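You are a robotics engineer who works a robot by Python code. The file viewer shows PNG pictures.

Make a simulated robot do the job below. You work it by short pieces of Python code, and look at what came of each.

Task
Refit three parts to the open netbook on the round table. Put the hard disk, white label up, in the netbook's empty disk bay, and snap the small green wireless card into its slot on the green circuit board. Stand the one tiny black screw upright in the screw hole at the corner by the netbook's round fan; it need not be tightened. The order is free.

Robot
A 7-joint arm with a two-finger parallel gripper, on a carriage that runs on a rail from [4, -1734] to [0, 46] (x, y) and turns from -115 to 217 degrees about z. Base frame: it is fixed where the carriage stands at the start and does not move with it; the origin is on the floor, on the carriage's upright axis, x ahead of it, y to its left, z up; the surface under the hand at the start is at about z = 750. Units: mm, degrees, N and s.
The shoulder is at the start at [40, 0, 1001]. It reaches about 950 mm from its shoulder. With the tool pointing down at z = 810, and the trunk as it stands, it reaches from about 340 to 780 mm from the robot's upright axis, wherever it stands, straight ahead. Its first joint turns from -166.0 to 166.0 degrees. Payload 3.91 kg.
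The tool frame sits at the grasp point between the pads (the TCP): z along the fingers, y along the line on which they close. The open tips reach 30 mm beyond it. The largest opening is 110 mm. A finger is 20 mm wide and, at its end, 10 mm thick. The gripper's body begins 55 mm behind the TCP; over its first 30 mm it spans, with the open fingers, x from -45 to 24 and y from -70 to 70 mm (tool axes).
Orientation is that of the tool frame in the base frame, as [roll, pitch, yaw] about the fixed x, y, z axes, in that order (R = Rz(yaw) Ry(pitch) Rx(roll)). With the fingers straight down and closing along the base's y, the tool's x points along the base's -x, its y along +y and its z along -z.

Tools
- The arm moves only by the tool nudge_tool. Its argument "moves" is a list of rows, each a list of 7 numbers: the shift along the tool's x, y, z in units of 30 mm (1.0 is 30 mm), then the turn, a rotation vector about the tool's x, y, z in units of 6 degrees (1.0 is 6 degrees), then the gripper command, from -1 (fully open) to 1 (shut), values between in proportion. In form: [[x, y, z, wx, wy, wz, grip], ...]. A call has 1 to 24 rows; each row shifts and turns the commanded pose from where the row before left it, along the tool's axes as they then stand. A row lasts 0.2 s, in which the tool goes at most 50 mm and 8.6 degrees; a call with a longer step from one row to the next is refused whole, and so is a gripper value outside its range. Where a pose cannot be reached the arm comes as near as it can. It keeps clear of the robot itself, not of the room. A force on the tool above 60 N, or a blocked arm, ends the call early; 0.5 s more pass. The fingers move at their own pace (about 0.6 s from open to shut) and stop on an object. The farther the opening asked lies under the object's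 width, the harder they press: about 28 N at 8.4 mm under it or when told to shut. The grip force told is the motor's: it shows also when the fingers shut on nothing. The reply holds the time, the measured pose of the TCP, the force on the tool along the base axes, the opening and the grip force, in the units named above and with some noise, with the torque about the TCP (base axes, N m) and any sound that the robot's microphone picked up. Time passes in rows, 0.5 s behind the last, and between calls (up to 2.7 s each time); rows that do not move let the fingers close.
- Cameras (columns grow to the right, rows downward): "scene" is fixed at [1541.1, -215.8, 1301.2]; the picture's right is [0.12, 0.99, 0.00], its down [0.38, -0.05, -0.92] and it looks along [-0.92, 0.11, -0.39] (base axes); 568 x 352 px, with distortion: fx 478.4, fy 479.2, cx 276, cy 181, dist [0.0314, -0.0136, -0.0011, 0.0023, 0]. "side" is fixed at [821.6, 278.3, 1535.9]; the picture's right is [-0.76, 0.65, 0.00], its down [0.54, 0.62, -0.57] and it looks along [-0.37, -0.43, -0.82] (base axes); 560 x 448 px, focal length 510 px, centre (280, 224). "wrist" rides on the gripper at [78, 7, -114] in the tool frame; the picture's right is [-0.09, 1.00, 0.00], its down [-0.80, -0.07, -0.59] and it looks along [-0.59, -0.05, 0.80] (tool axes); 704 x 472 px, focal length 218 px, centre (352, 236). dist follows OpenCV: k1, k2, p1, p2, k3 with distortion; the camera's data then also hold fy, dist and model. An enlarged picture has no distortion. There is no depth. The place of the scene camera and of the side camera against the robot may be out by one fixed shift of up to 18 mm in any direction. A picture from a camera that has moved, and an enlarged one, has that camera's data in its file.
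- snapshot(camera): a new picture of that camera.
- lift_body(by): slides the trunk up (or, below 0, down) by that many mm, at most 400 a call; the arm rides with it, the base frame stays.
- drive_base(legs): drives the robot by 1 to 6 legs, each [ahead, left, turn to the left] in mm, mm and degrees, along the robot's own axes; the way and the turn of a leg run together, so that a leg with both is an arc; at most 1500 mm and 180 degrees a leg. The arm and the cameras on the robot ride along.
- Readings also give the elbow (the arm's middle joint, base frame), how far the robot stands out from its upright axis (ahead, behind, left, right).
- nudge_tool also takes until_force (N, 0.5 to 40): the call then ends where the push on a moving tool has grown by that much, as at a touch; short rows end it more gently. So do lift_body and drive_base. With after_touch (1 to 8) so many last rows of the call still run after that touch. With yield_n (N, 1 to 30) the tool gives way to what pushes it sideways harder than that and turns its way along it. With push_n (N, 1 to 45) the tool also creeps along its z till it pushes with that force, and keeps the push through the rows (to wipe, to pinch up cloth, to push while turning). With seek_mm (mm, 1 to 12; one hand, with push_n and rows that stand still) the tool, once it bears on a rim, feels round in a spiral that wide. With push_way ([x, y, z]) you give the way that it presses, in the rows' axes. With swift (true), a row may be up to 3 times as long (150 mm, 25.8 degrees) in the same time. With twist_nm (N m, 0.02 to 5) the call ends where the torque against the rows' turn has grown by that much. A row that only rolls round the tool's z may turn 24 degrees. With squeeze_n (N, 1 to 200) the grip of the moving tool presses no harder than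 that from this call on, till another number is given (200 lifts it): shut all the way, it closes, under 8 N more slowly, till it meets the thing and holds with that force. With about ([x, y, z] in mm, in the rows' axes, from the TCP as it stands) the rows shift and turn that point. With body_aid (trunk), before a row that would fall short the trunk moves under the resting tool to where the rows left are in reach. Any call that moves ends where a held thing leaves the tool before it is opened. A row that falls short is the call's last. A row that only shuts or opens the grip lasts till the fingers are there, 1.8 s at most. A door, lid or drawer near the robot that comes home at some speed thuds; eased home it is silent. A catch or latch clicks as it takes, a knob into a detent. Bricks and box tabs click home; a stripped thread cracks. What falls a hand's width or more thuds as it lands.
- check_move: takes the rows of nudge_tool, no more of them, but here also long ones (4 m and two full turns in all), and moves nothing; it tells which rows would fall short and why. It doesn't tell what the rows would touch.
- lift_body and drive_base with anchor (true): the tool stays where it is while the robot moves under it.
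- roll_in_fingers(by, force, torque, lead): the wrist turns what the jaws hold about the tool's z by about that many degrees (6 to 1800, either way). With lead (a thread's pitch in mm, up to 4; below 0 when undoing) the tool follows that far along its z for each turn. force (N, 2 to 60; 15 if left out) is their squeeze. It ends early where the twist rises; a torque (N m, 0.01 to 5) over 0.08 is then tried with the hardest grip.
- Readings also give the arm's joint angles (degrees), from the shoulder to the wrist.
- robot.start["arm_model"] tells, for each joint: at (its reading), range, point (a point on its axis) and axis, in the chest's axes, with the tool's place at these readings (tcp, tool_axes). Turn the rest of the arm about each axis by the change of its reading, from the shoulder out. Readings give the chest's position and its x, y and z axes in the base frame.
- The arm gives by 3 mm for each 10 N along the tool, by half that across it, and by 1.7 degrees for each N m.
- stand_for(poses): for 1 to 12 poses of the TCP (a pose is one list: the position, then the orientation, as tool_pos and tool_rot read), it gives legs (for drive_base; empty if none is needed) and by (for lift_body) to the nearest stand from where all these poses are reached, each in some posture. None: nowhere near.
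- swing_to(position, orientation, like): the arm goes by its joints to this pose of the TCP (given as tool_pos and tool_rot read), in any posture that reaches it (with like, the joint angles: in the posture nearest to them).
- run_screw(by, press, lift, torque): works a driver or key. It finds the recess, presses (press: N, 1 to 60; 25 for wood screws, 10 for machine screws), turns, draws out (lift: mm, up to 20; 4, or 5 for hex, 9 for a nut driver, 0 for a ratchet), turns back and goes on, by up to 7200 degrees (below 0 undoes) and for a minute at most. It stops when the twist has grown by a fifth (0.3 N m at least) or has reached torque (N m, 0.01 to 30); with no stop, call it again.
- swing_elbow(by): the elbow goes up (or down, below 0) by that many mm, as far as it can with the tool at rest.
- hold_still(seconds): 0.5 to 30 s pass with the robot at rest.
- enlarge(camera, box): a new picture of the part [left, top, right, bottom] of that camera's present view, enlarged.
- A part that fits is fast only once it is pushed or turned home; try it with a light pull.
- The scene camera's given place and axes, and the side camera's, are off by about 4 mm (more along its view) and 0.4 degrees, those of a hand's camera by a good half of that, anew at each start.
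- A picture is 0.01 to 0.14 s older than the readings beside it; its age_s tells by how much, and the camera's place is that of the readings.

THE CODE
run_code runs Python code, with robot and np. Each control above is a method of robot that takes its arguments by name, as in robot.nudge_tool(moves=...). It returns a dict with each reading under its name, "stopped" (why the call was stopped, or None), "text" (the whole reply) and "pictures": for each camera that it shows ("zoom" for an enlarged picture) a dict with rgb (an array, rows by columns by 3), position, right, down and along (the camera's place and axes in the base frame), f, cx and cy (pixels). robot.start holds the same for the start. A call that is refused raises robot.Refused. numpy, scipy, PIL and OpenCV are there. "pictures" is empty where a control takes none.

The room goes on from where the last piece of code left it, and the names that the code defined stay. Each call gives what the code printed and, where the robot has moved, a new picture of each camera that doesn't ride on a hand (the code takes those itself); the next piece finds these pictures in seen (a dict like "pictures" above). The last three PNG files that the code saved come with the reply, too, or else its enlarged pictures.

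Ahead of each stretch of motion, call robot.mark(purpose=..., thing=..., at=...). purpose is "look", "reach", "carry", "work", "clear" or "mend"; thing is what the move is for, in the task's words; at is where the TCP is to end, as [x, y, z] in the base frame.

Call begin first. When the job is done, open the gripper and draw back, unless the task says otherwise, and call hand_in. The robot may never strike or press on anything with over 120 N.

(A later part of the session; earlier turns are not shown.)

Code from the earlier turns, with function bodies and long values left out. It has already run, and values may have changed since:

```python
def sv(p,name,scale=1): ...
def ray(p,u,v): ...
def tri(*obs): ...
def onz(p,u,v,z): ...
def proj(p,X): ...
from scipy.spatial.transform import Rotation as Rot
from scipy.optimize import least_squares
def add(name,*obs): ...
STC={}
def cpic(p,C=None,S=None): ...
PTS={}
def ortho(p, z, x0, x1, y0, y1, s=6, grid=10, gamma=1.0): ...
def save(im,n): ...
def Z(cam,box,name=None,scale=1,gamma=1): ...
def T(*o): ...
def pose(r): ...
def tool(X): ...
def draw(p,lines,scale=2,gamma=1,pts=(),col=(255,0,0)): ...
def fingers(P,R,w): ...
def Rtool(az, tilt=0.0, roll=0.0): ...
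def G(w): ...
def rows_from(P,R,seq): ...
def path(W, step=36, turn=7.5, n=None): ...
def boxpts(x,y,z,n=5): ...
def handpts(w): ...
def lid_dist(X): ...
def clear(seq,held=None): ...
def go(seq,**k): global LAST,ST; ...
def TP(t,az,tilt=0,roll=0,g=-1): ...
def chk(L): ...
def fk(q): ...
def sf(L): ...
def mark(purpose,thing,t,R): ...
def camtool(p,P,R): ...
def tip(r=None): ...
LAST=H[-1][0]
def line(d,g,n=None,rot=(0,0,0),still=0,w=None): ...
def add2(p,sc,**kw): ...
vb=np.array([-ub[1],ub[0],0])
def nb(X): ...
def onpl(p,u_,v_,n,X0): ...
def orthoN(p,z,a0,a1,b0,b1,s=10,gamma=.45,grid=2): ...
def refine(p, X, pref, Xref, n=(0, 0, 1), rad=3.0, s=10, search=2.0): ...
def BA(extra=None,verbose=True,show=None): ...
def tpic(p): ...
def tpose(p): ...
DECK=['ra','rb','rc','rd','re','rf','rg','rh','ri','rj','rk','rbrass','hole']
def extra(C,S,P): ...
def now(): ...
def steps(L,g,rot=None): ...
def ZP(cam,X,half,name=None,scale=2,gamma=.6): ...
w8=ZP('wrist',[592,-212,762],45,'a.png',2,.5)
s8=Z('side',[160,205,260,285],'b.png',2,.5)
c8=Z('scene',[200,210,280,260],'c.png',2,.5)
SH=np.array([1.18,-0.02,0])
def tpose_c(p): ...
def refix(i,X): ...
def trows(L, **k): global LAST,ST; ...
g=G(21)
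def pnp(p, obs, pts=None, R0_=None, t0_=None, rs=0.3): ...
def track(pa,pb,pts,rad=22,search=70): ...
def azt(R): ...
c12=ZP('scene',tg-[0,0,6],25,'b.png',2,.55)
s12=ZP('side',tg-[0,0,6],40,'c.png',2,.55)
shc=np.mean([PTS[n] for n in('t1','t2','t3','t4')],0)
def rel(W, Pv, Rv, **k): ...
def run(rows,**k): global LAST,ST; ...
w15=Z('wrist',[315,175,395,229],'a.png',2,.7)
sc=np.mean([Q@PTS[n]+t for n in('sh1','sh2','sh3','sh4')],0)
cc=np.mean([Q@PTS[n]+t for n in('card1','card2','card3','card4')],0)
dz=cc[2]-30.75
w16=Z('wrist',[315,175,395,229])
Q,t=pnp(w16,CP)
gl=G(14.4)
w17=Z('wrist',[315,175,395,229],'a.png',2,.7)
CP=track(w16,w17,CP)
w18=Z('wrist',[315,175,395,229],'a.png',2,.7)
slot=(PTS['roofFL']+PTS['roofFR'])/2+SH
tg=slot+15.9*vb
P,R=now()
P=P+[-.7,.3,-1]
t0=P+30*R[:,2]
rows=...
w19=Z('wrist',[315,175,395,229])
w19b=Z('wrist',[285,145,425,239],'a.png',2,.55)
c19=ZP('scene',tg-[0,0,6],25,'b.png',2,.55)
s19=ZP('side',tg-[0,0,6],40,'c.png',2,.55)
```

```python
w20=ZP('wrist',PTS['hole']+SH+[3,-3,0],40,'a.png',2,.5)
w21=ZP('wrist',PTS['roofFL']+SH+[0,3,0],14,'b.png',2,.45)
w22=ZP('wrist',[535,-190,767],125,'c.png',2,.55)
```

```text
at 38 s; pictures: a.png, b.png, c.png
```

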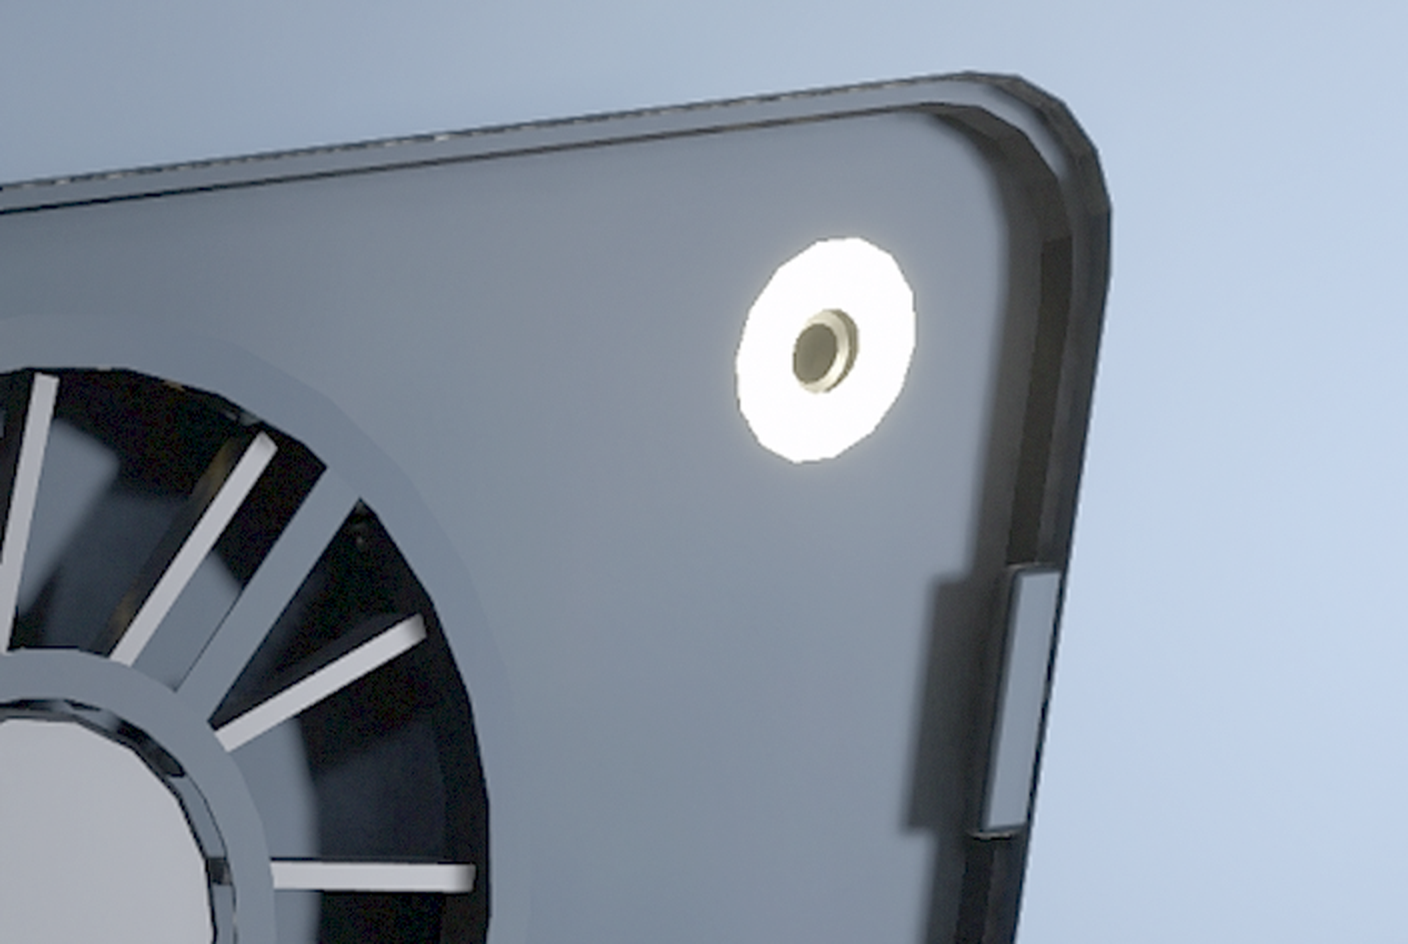

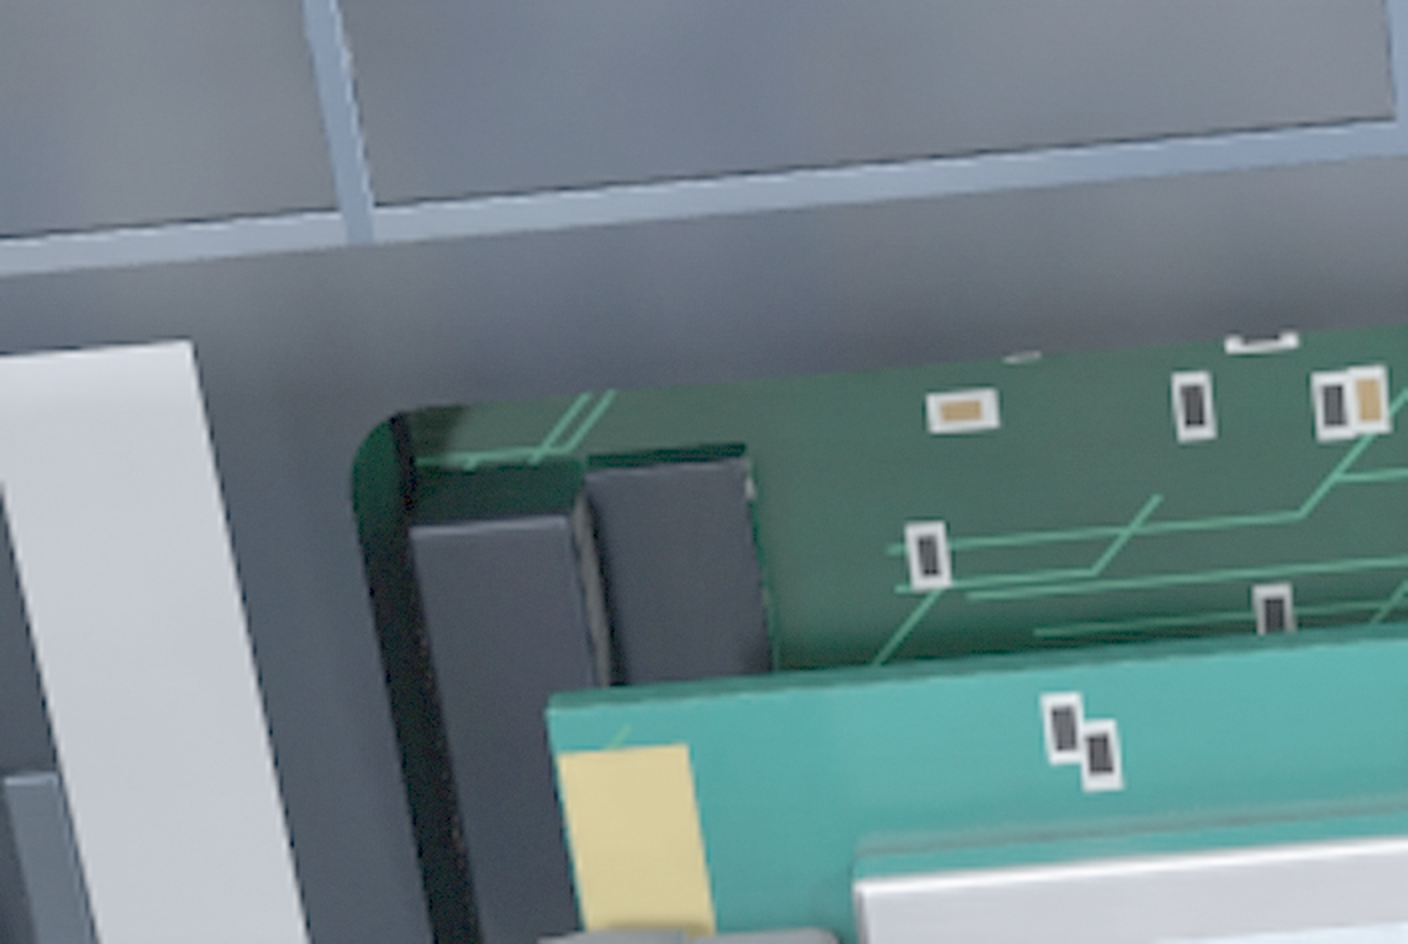

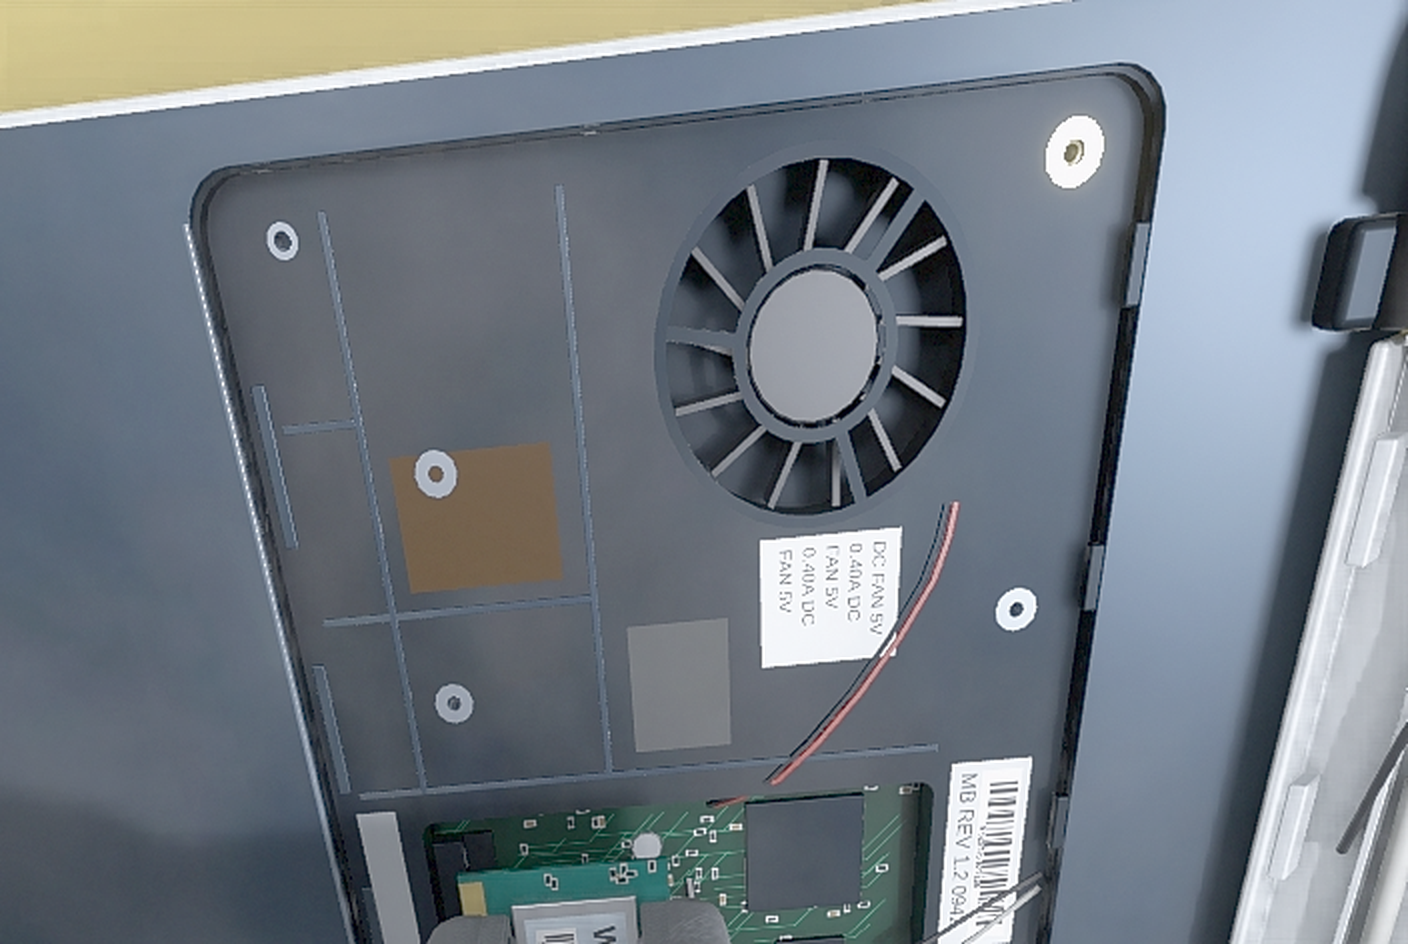

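```python
add2(s12,2,Nrg=(718,262),Nrh=(882.5,175),Nrl=(965,35),Nrf=(1056.5,579),Nso1=(676,490),Nso2=(521,587),Nsmd4=(636,398),NlipL=(609,370),NroofL=(589,339),Nra=(153,579),Nrb=(193,504.5),Nch1=(768,538),Nch2=(838,618),Nch3=(738,680),Nch4=(668,603))
add2(c12,2,Nrg=(437.5,245.5),Nrh=(459,128),Nrl=(344,36),Nrf=(1111,187),Nso1=(668,393),Nso2=(671,515),Nra=(384,677),Nrb=(316.5,626.5))
add2(w22,2,Nrl=(282.5,241),Nrh=(436,474),Nrg=(454,703),Nrf=(1016,609),Nhole=(1074.5,152))
add2(w19b,2,Nrg=(408,112.5),Nso1=(753,369),Nsmd4=(544,327.5),Nch1=(930,293),Nch2=(1140,276),Nch3=(1135,471),Nch4=(934,484))
def conv(pa,pb,uv):
    o,d=ray(pa,uv[0]/2,uv[1]/2); return tuple(2*proj(pb,o+100*d))
add2(w19b,2,NroofL=conv(w21,w19b,(572,516)),NlipL=conv(w21,w19b,(746,459)))
add2(w8,2,Nso1=(834,648),Nso2=(305,689),Nsmd4=(1119,332),NlipL=(1198,237),NroofL=(1277,186),NroofR=(466,254),NlipR=(414,303),Nch1=(802,855),Nch4=(468,881))
add2(s12,2,NroofR=(384,466)); add2(c12,2,NlipR=(453,549))
add2(s8,2,Nhole=(1025,251)); add2(c8,2,Nhole=(687,152.5))
add2(w19b,2,m3=(414,421),m4=(789,390),u3=(512,476),u4=(733,458),u2=(545,714))
add2(c19,2,u3=(480,239),u4=(640,231),u2=(481,340),u1=(644,332),m2=(413,385),m1=(693,372))
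add2(s19,2,m2=(402,412),m1=(522,548),m4=(716,426))
DECK+=['Nrg','Nrh','Nrl','Nrf','Nra','Nrb']
BA(extra); B0=(PTS['boss1']+PTS['boss2'])/2+SH
for n in PTS:
    if n[0]=='N' or n in('m1','m2','m3','m4','u2','u3','u4'): print(n,nb(PTS[n]))
P,R=tpose_c(w19b); print(nb(P+30*R[:,2]),azt(R))
for n in('m1','m2','m4','u2','u3','u4'): print(n,R.T@(PTS[n]-P))
Q,t=pnp(w19,dict(card3=(201,208),card4=(852,153),sh3=(368,304),sh4=(752,270),sh2=(428,718)),R0_=Rtool(180.1).T,t0_=np.array([5,-2,30.]))
CT={n:Q@PTS[n]+t for n in('card1','card2','card3','card4','sh1','sh2','sh3','sh4')}
for n in CT: print(n,CT[n],nb(P+R@CT[n]))
```

```text
big he1 side None [-1.55  1.9 ]
  big hm2 scene None [ 0.01 -1.55]
cost 109.12772530293543 {'side': array([-2.05, -0.78,  3.77,  0.19,  0.12, -0.26]), 'scene': array([ 2.24, -0.33,  7.99,  0.13, -0.05,  0.25]), 'wrist': array([ 2.55,  1.25, -1.51,  0.2 ,  0.06,  0.05]), 'common': array([-6.39,  1.39, -6.07])}
{0: array([ 0.  ,  0.51,  0.17, -0.08,  0.04, -0.11]), 1: array([ 0.35, -0.22,  0.58, -0.03,  0.06, -0.01]), 2: array([-0.04,  0.64,  0.78, -0.03, -0.01, -0.02]), 5: array([-0.36,  0.18,  0.87, -0.03, -0.04,  0.08]), 6: array([-0.97, -0.3 , -0.77, -0.01,  0.13, -0.  ]), 8: array([ 0.29, -0.26,  0.25,  0.11,  0.1 ,  0.02]), 9: array([-0.02, -0.51,  0.07, -0.03,  0.09,  0.14]), 13: array([ 0.5 , -0.46, -1.18,  0.01,  0.01, -0.  ]), 18: array([-0.33, -0.1 , -0.2 ,  0.  ,  0.  , -0.08])}
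Nrg [-81.92 -36.04 767.66]
Nrh [-106.86  -34.01  767.65]
Nrl [-128.87  -46.03  767.63]
Nrf [-86.89  31.9  767.61]
Nso1 [-58.86 -13.47 762.01]
Nso2 [-34.94 -13.55 762.06]
Nsmd4 [-63.23 -29.22 761.03]
NlipL [-62.94 -34.51 762.07]
NroofL [-62.72 -38.43 764.38]
Nra [  1.9  -40.49 767.69]
Nrb [ -8.13 -46.93 767.68]
Nch1 [-63.85   0.09 762.05]
Nch2 [-63.66  15.85 761.88]
Nch3 [-48.18  15.93 762.68]
Nch4 [-47.97   0.29 761.86]
Nhole [-128.88   32.92  767.54]
NroofR [-31.28 -38.68 764.65]
NlipR [-31.81 -34.42 761.88]
m4 [-62.83 -11.   775.67]
u3 [-59.01 -31.18 778.02]
u4 [-59.01 -15.41 777.96]
u2 [-39.05 -31.19 777.85]
m2 [-33.06 -37.55 776.58]
m1 [-33.37 -10.78 776.16]
[-47.85 -23.38 776.83] [178.84   0.06   0.33]
m1 [-14.49  12.6   30.62]
m2 [-14.79 -14.17  30.35]
m4 [14.97 12.4  31.07]
u2 [-8.8  -7.82 29.03]
u3 [11.17 -7.79 28.83]
u4 [11.16  7.98 28.8 ]
res 1.2 rot [-0.08 -0.36  0.01]
card1 [-14.86  12.29  30.83] [-33.   -11.08 775.94]
card2 [-14.98 -14.34  30.82] [-32.86 -37.72 776.1 ]
card3 [ 15.02 -14.42  30.96] [-62.86 -37.82 775.93]
card4 [15.07 12.39 30.99] [-62.93 -11.01 775.75]
sh1 [-8.98  7.97 29.2 ] [-38.88 -15.4  777.59]
sh2 [-8.84 -7.88 29.27] [-39.01 -31.26 777.61]
sh3 [10.93 -7.86 29.4 ] [-58.78 -31.25 777.46]
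sh4 [10.97  7.96 29.44] [-58.83 -15.43 777.33]
at 38 s; pictures: none, as the robot has not moved
```

```python
trows([(-.5,.4,3,0,0,0,gl),(-.45,.35,3,0,0,0,gl),(0,0,2,0,0,0,gl),(0,0,1,0,0,0,gl)]+[(0,0,.5,0,0,0,gl)]*10,until_force=2)
def locate(p,pref,names,guess,rad=2.5,search=3.,verbose=False):
    # pose of the tool from netbook marks; guess = (P,R); sets the station's correction
    def setst(P,R):
        t=cpic(tpic(p)); STC[p['st']]=np.zeros(6); q=cpic(p)
        A=R@np.array([t['right'],t['down'],t['along']]).T; B=np.array([q['right'],q['down'],q['along']]).T
        STC[p['st']]=np.r_[P+R@t['position']-q['position'],Rot.from_matrix(A@B.T).as_rotvec(degrees=True)]
    if guess is None: STC[p['st']]=np.zeros(6)
    else: setst(*guess)
    return None
def station(items,search=3.):
    # items: list of (pic, refpic, names, rad)
    st=items[0][0]['st']; STC[st]=np.zeros(6)
    for it in range(2):
        ob=[]
        for p,pref,names,rad in items:
            for n in names:
                uv,d,sc_=refine(p,PTS[n],pref,PTS[n],rad=rad,s=25,search=search if it==0 else .8)
                if sc_>.7: ob.append((p,n,uv))
        def f(x): return np.concatenate([(proj(cpic(p,None,{st:x}),PTS[n])-uv)/.4 for p,n,uv in ob]+[x/[1.5,1.5,1.5,.15,.15,.15]])
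        r=least_squares(f,STC[st],loss='soft_l1'); STC[st]=r.x
    print('marks',len(ob),'max res px',(np.abs(r.fun[:-6]).max()*.4).round(2),STC[st])
    return tpose_c(items[0][0])
def look():
    global wA,wB
    wA=Z('wrist',[285,145,425,239],'a.png',2,.55); wB=ZP('wrist',[535,-190,767],135)
    P,R=station([(wA,w19b,['Nrg','Nsmd4','Nch1','Nch2'],2.8),(wB,w22,['Nrl','Nrh','Nrg','Nrf','Nhole'],3.5)])
    print('tip',nb(P+30*R[:,2]),azt(R)); return P,R
P,R=look()
for n in('card1','card2','card3','card4'): print(n,nb(P+R@CT[n]))
w23=Z('wrist',[315,175,395,229],'c.png',2,.55); print(track(w19,w23,CP)); c23=ZP('scene',tg-[0,0,10],20,'b.png',2,.5)
```

```text
clock: 41.0
tool_pos: [591.6, -210.9, 796.3]
tool_rot: [-179.6, 0.2, 178.8]
wrist_force: [-0.2, -1.1, 0.9]
wrist_torque: [-0.03, -0.02, -0.01]
grip_width: 15.9
grasp_force: 4.8
stopped in row 13: the force on the tool changed by as much as was asked; the commanded pose now lies on the row's line, as far along as the tool got
tip [ 591.7  -211.11  766.3 ]
marks 9 max res px 0.18 [ 0.48 -0.01 -1.    0.02 -0.02  0.02]
tip [-45.49 -23.03 765.93] [178.79   0.13   0.37]
card1 [-30.63 -10.74 765.06]
card2 [-30.51 -37.38 765.24]
card3 [-60.5  -37.46 765.03]
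card4 [-60.55 -10.65 764.83]
{'card3': (200, 208), 'card4': (850, 204), 'sh3': (368, 304), 'sh4': (751, 270), 'sh2': (427, 718), 'sh1': (775, 690)}
at 41 s; pictures: scene, side, a.png, c.png, b.png
```

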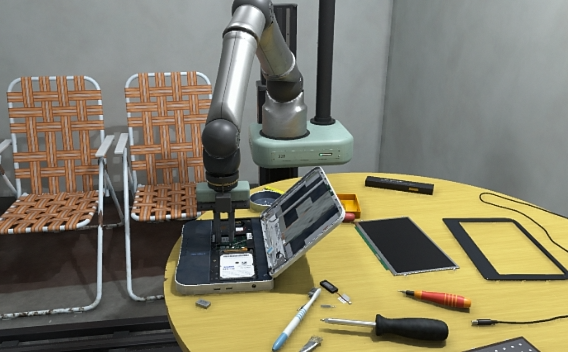

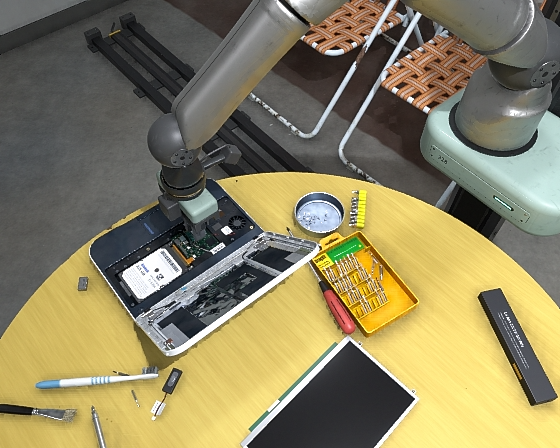

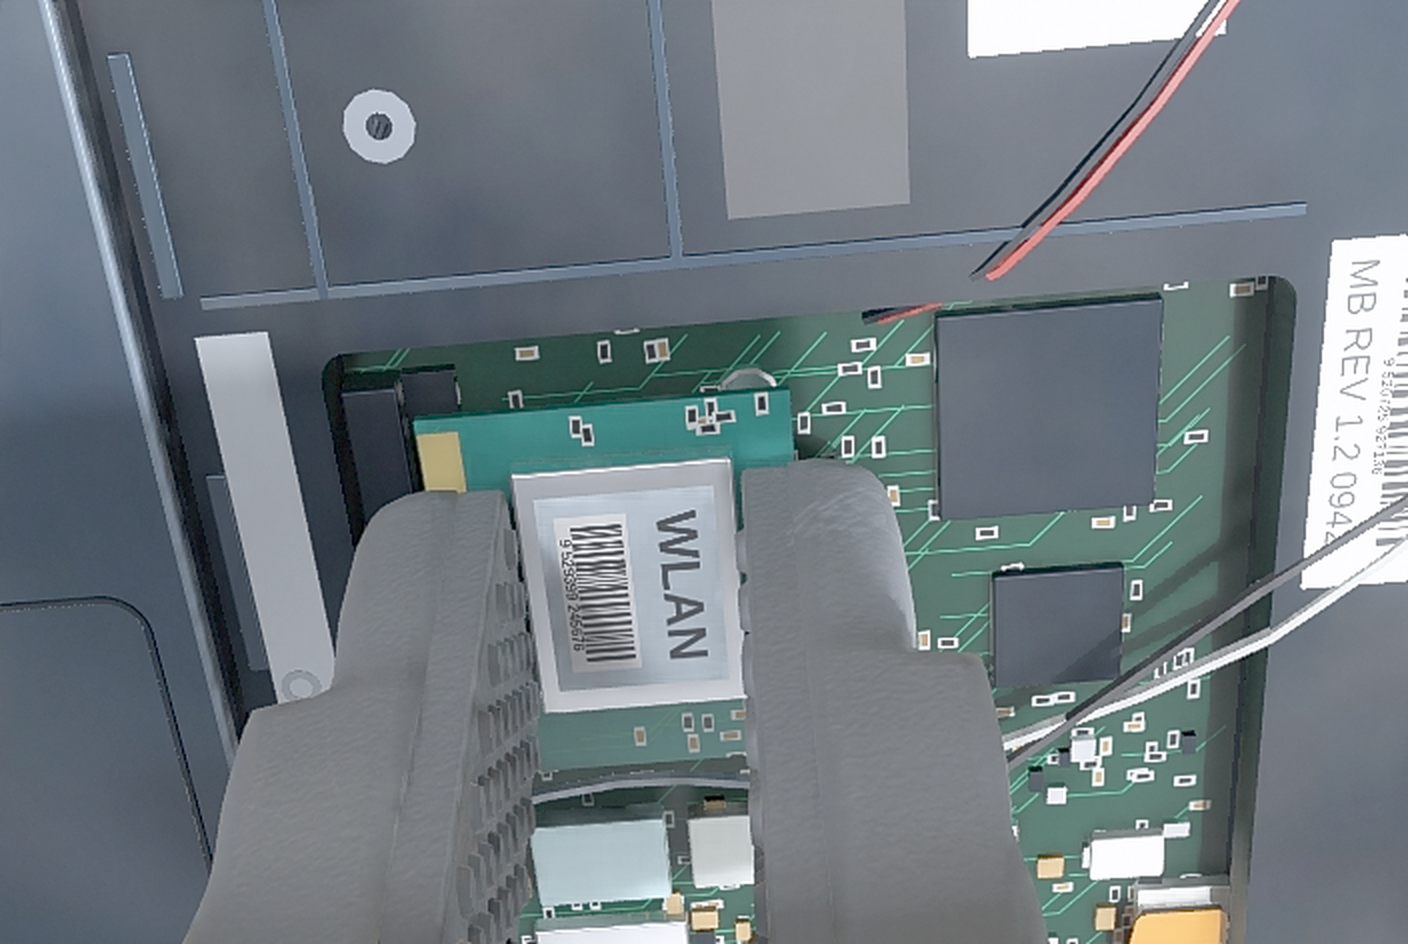

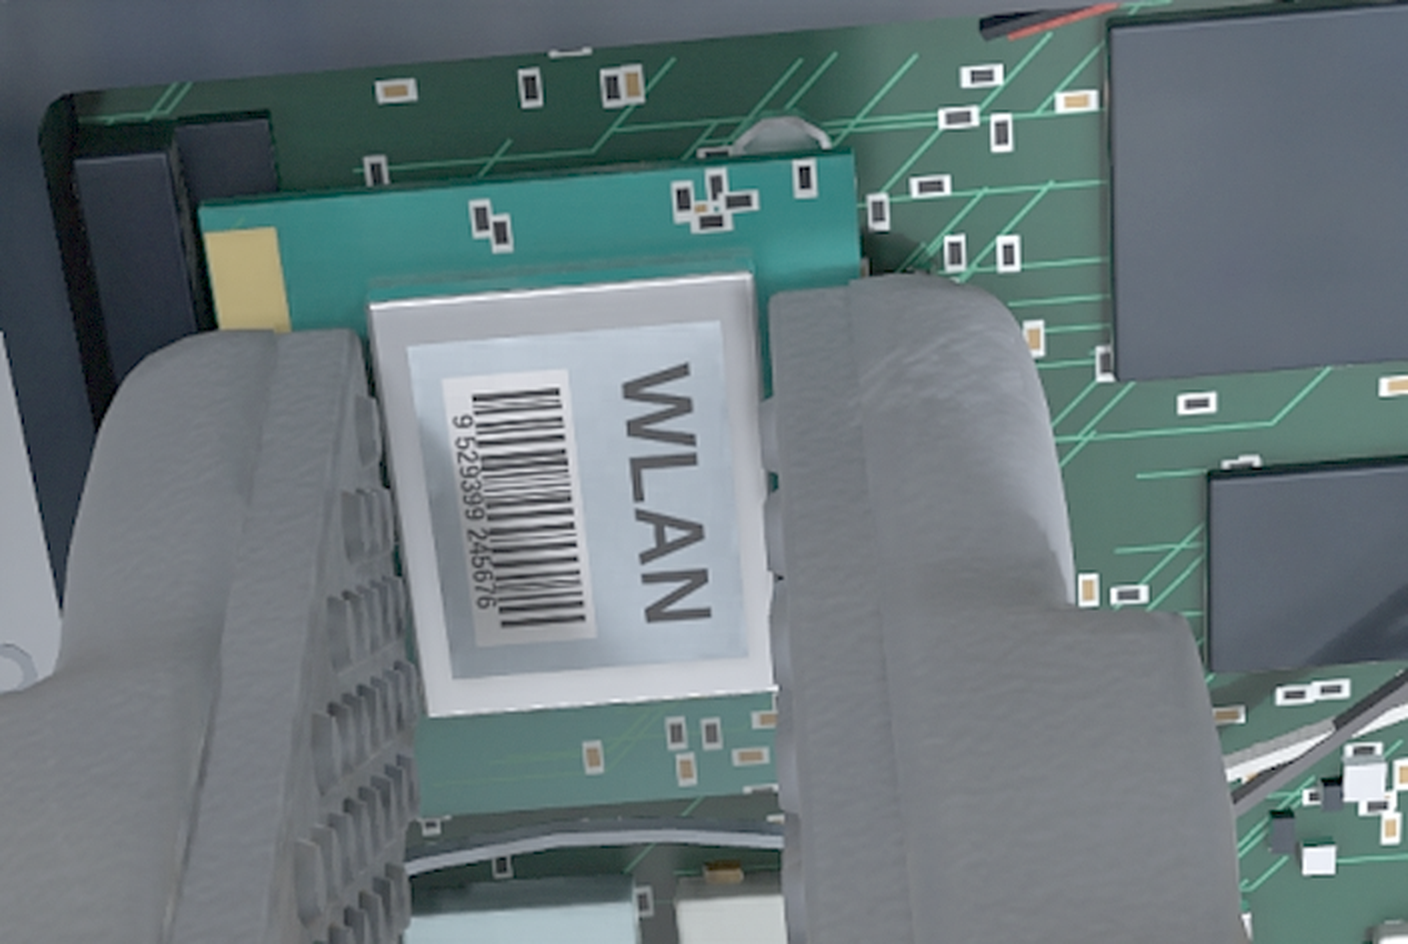

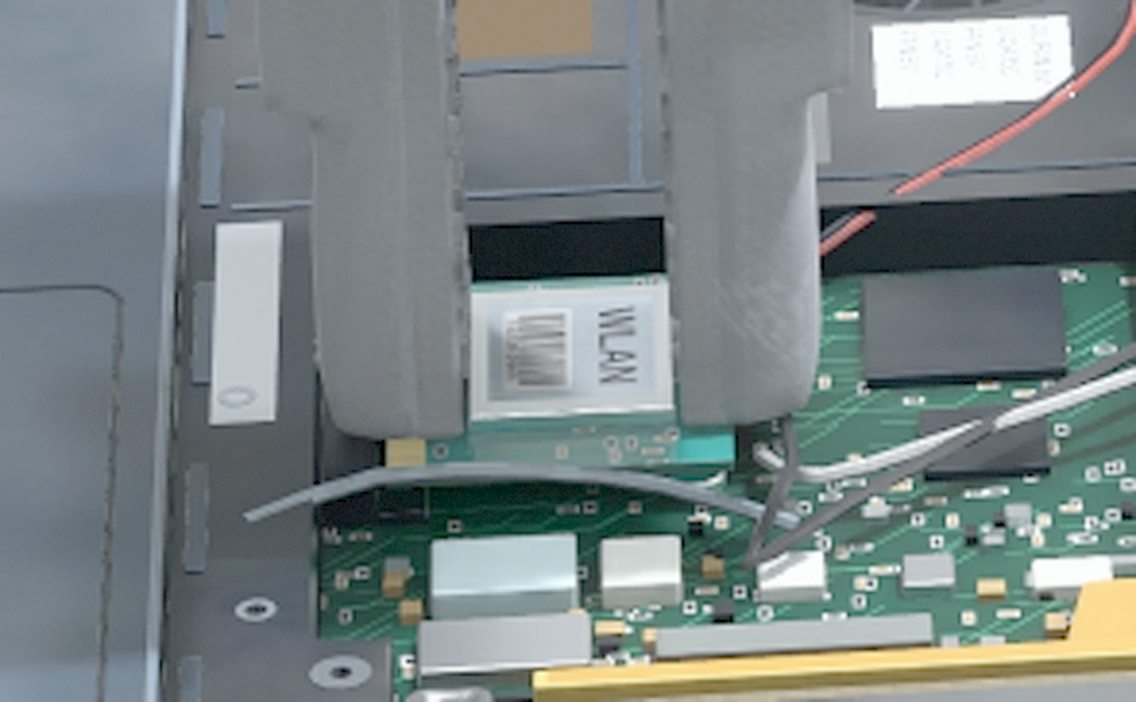

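```python
trows([(.7,-.3,0,0,0,0,gl),(.7,-.3,0,0,0,0,gl),(0,0,0,0,0,0,gl)])
P,R=look()
for n in('card1','card2','card3','card4'): print(n,nb(P+R@CT[n]))
w23=Z('wrist',[315,175,395,229],'a.png',2,.55); print(track(w19,w23,CP))
```

```text
clock: 41.6
tool_pos: [590.4, -211.6, 795.5]
tool_rot: [-179.6, 0.2, 178.8]
wrist_force: [-0.9, 0.7, 0.2]
wrist_torque: [0.01, 0.01, 0.01]
grip_width: 15.9
grasp_force: 4.3
tip [ 590.5  -211.81  765.5 ]
marks 9 max res px 0.21 [ 0.17 -0.29  0.36  0.02 -0.   -0.08]
tip [-47.58 -23.78 765.9 ] [178.8    0.14   0.39]
card1 [-32.72 -11.49 765.02]
card2 [-32.6  -38.13 765.21]
card3 [-62.59 -38.21 765.  ]
card4 [-62.64 -11.4  764.79]
{'card3': (200, 209), 'card4': (793, 163), 'sh3': (368, 304), 'sh4': (751, 270), 'sh2': (427, 718), 'sh1': (775, 690)}
at 42 s; pictures: scene, side, a.png
```

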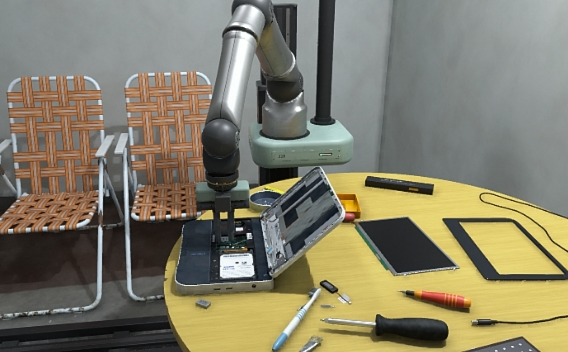

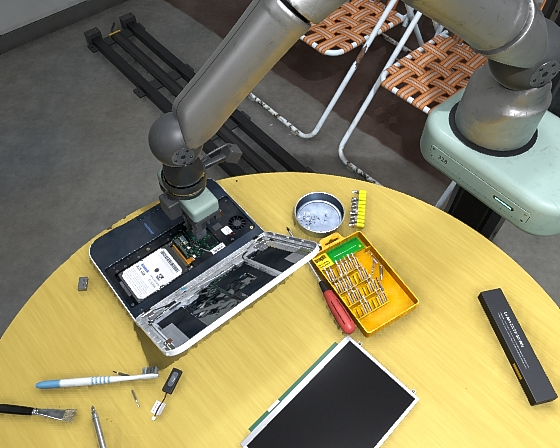

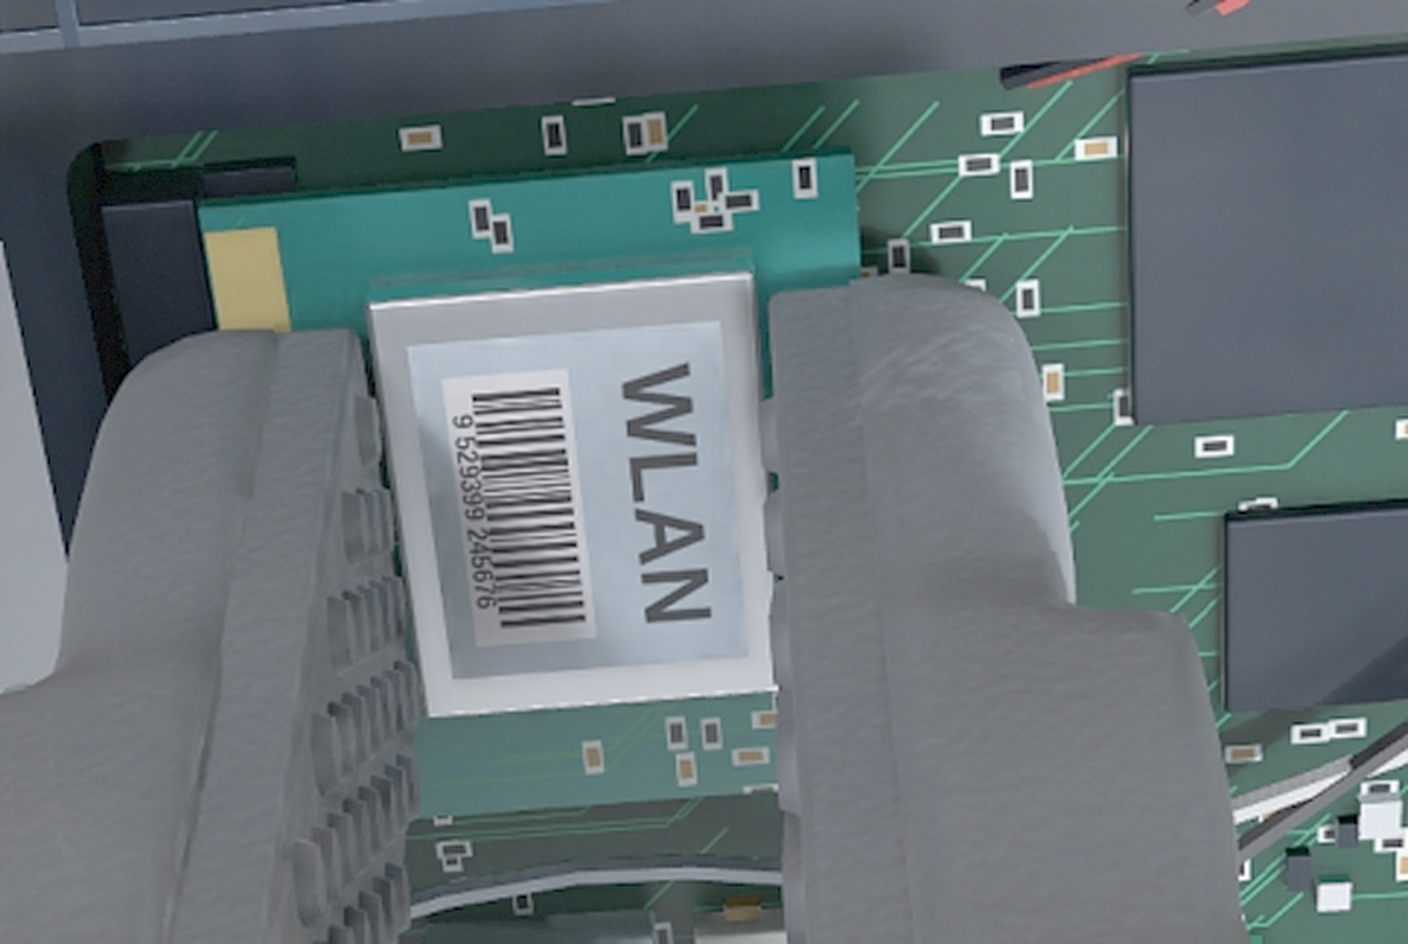

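```python
wall=nb(onz(cpic(w23),68/2,190/2,767.6)); print(wall,nb(onz(cpic(w23),92/2,400/2,767.6)))
wo=min(19.0,2*(-23.78-wall[1]-10.3)); print(wo); go_=G(wo)
trows([(-.55,0.1,0.1,0,0,0,gl),(0,0,0,0,0,0,gl),(0,0,0,0,0,0,go_),(0,0,0,0,0,0,go_)])
P,R=look()
w24=Z('wrist',[315,175,395,229],'a.png',2,.55); c24=ZP('scene',tg-[0,0,10],20,'b.png',2,.5)
```

```text
[-64.96 -42.9  767.6 ] [-55.7  -43.57 767.6 ]
17.637326507606353
clock: 42.5
tool_pos: [591.2, -210.8, 795.0]
tool_rot: [-179.6, 0.2, 178.8]
wrist_force: [0.3, 0.7, 1.3]
mean force: [-0.05, 0.69, 0.95]
wrist_torque: [-0.02, -0.01, 0.0]
grip_width: 18.3
grasp_force: 0.0
tip [ 591.3  -211.01  765.  ]
marks 8 max res px 0.17 [-0.08 -0.58  0.3   0.   -0.02 -0.01]
tip [-47.54 -23.46 765.68] [178.9    0.17   0.4 ]
at 43 s; pictures: scene, side, a.png, b.png
```

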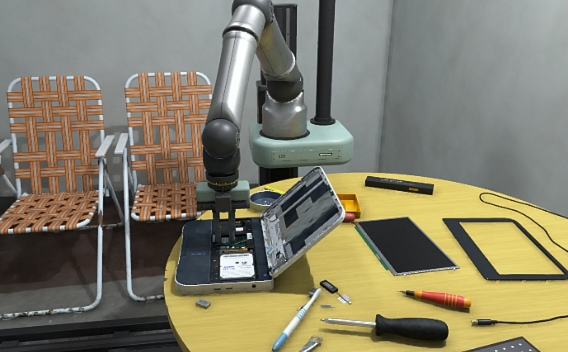

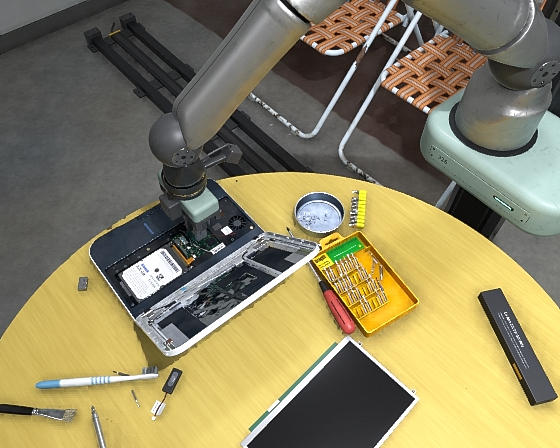

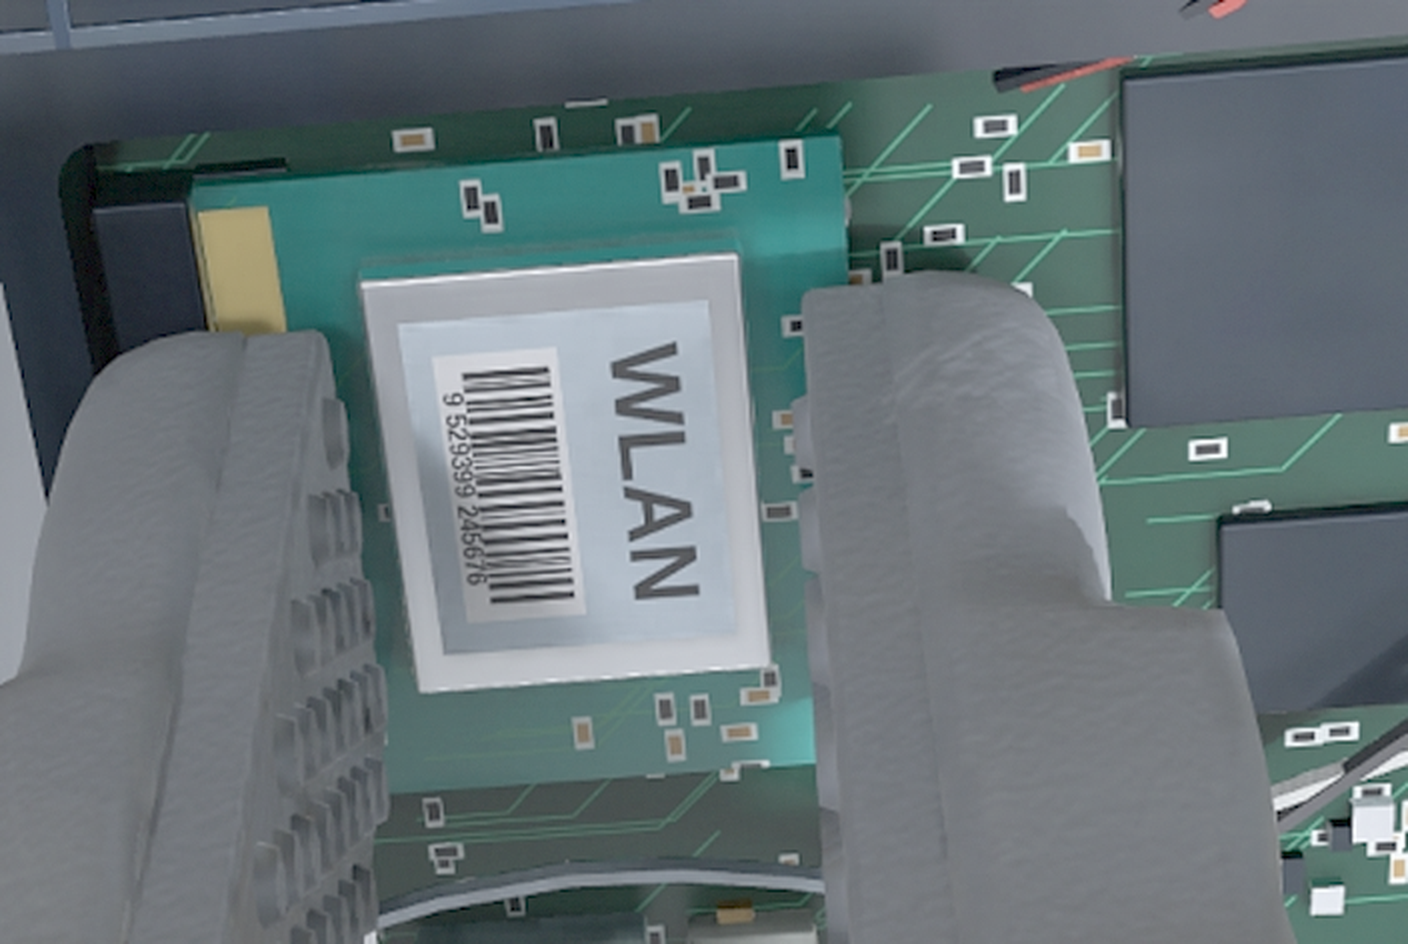

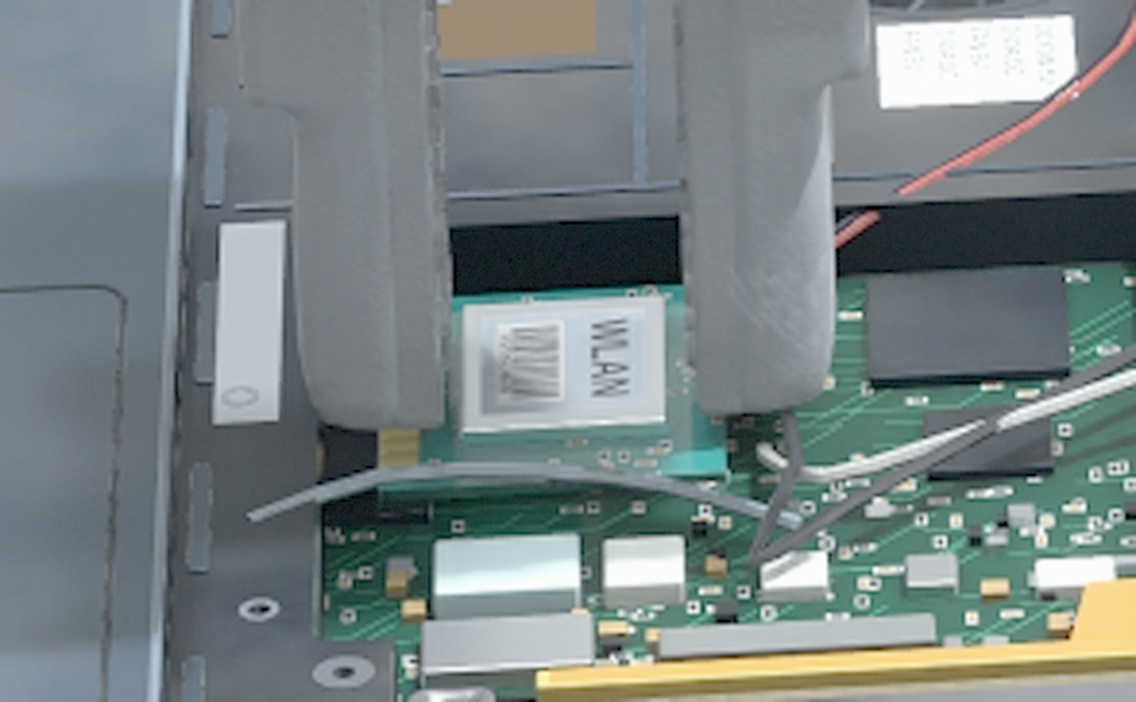

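```python
print(c23['cx'],c24['cx'],c23['cy'],c24['cy'],c23['f'],c24['f'],c23['position'],c24['position'])
def netshift():
    s=Z('side',[160,205,260,285]); c=Z('scene',[200,210,280,260])
    for n in('Nhole','Nrf','Nra','Nrb'): print(n,refine(s,PTS[n],s8,PTS[n],rad=3.5,s=20)[1:],refine(c,PTS[n],c12 if n!='Nhole' else c8,PTS[n],rad=3.5,s=20)[1:])
netshift()
def cardpose(p,obs):
    X=np.array([PTS[n] for n in obs]); uv=np.array(list(obs.values()))/2; c=np.mean([PTS[n] for n in('card1','card2','card3','card4')],0); q=cpic(p)
    tr=lambda x,X:(X-c)@Rot.from_rotvec(x[3:],degrees=True).as_matrix().T+x[:3]
    r=least_squares(lambda x:np.r_[(proj(q,tr(x,X)).T-uv).ravel()/.6,x[3:5]/1.],np.r_[591,-212,763,0,0,-1.4])
    print('card',nb(r.x[:3]),r.x[3:],np.abs(r.fun).max().round(1),[nb(tr(r.x,PTS[n])) for n in('card2','card3')])
CQ=dict(card3=(195,186),card4=(840,136),sh3=(360,283),sh4=(738,254),sh2=(420,693),sh1=(771,666))
cardpose(w24,CQ)
```

```text
1002.1 1002.1 -646.5 -646.5 6732.9 6732.9 [1541.1 -215.8 1301.2] [1541.1 -215.8 1301.2]
Nhole (array([0.1, 0.4, 0. ]), 0.91) (array([0.1, 0.3, 0. ]), 0.99)
Nrf (array([0.1 , 0.35, 0.  ]), 0.98) (array([0.1, 0.4, 0. ]), 0.93)
Nra (array([0.  , 0.25, 0.  ]), 0.96) (array([0.1 , 0.25, 0.  ]), 0.97)
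Nrb (array([0.  , 0.25, 0.  ]), 0.82) (array([0.05, 0.25, 0.  ]), 0.97)
card [-47.43 -25.02 762.3 ] [ 0.19 -0.12 -1.36] 2.3 [array([-32.4 , -38.36, 762.29]), array([-62.39, -38.41, 762.27])]
at 43 s; pictures: 209_zoom.png, 210_zoom.png
```

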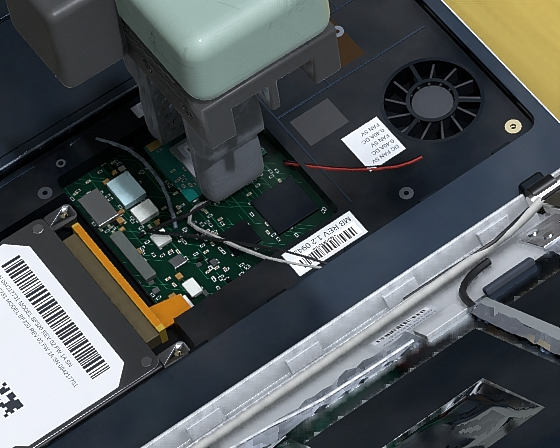

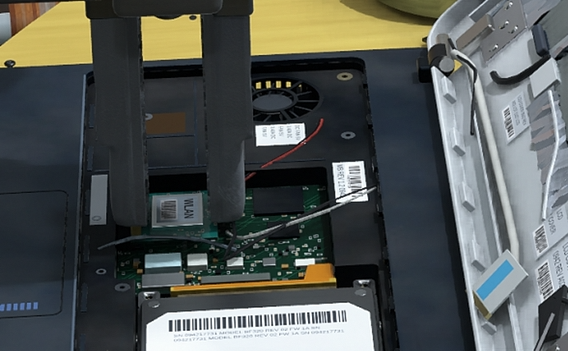

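```python
gc=G(1.5)
mark('work','wireless card',[591,-211,764.5],now()[1])
trows([(0,0,-1.2,0,0,0,go_),(0,0,0,0,0,0,gc),(0,0,0.4,-.3,.1,0,gc)]+[(0,0,.5,0,0,0,gc)]*13,until_force=12)
print(LAST.keys())
P,R=look()
w25=Z('wrist',[315,175,395,229],'a.png',2,.55); c25=ZP('scene',tg-[0,0,10],20,'b.png',2,.5)
```

```text
clock: 46.7
tool_pos: [592.8, -211.1, 795.2]
tool_rot: [179.8, -0.3, 178.8]
wrist_force: [0.3, -0.1, 0.7]
wrist_torque: [0.0, -0.07, -0.02]
grip_width: 0.0
grasp_force: 19.7
heard: snap
stopped in row 16: the force on the tool changed by as much as was asked; the commanded pose now lies on the row's line, as far along as the tool got
tip [ 592.65 -210.99  765.2 ]
dict_keys(['stopped', 'text', 'clock', 'tool_pos', 'tool_rot', 'wrist_force', 'wrist_torque', 'grip_width', 'grasp_force', 'joint angles', 'elbow', "joints allow a turn about the tool's z of", 'trunk travel left (down, up)', 'robot x, y, heading', 'stands out', 'chest position', 'chest axes', 'heard', 'stopped in row 16', 'pictures'])
marks 9 max res px 0.15 [ 0.68 -0.34 -0.48 -0.02 -0.01  0.09]
tip [-46.25 -23.05 765.22] [178.89  -0.35  -0.25]
at 47 s; pictures: scene, side, a.png, b.png
```

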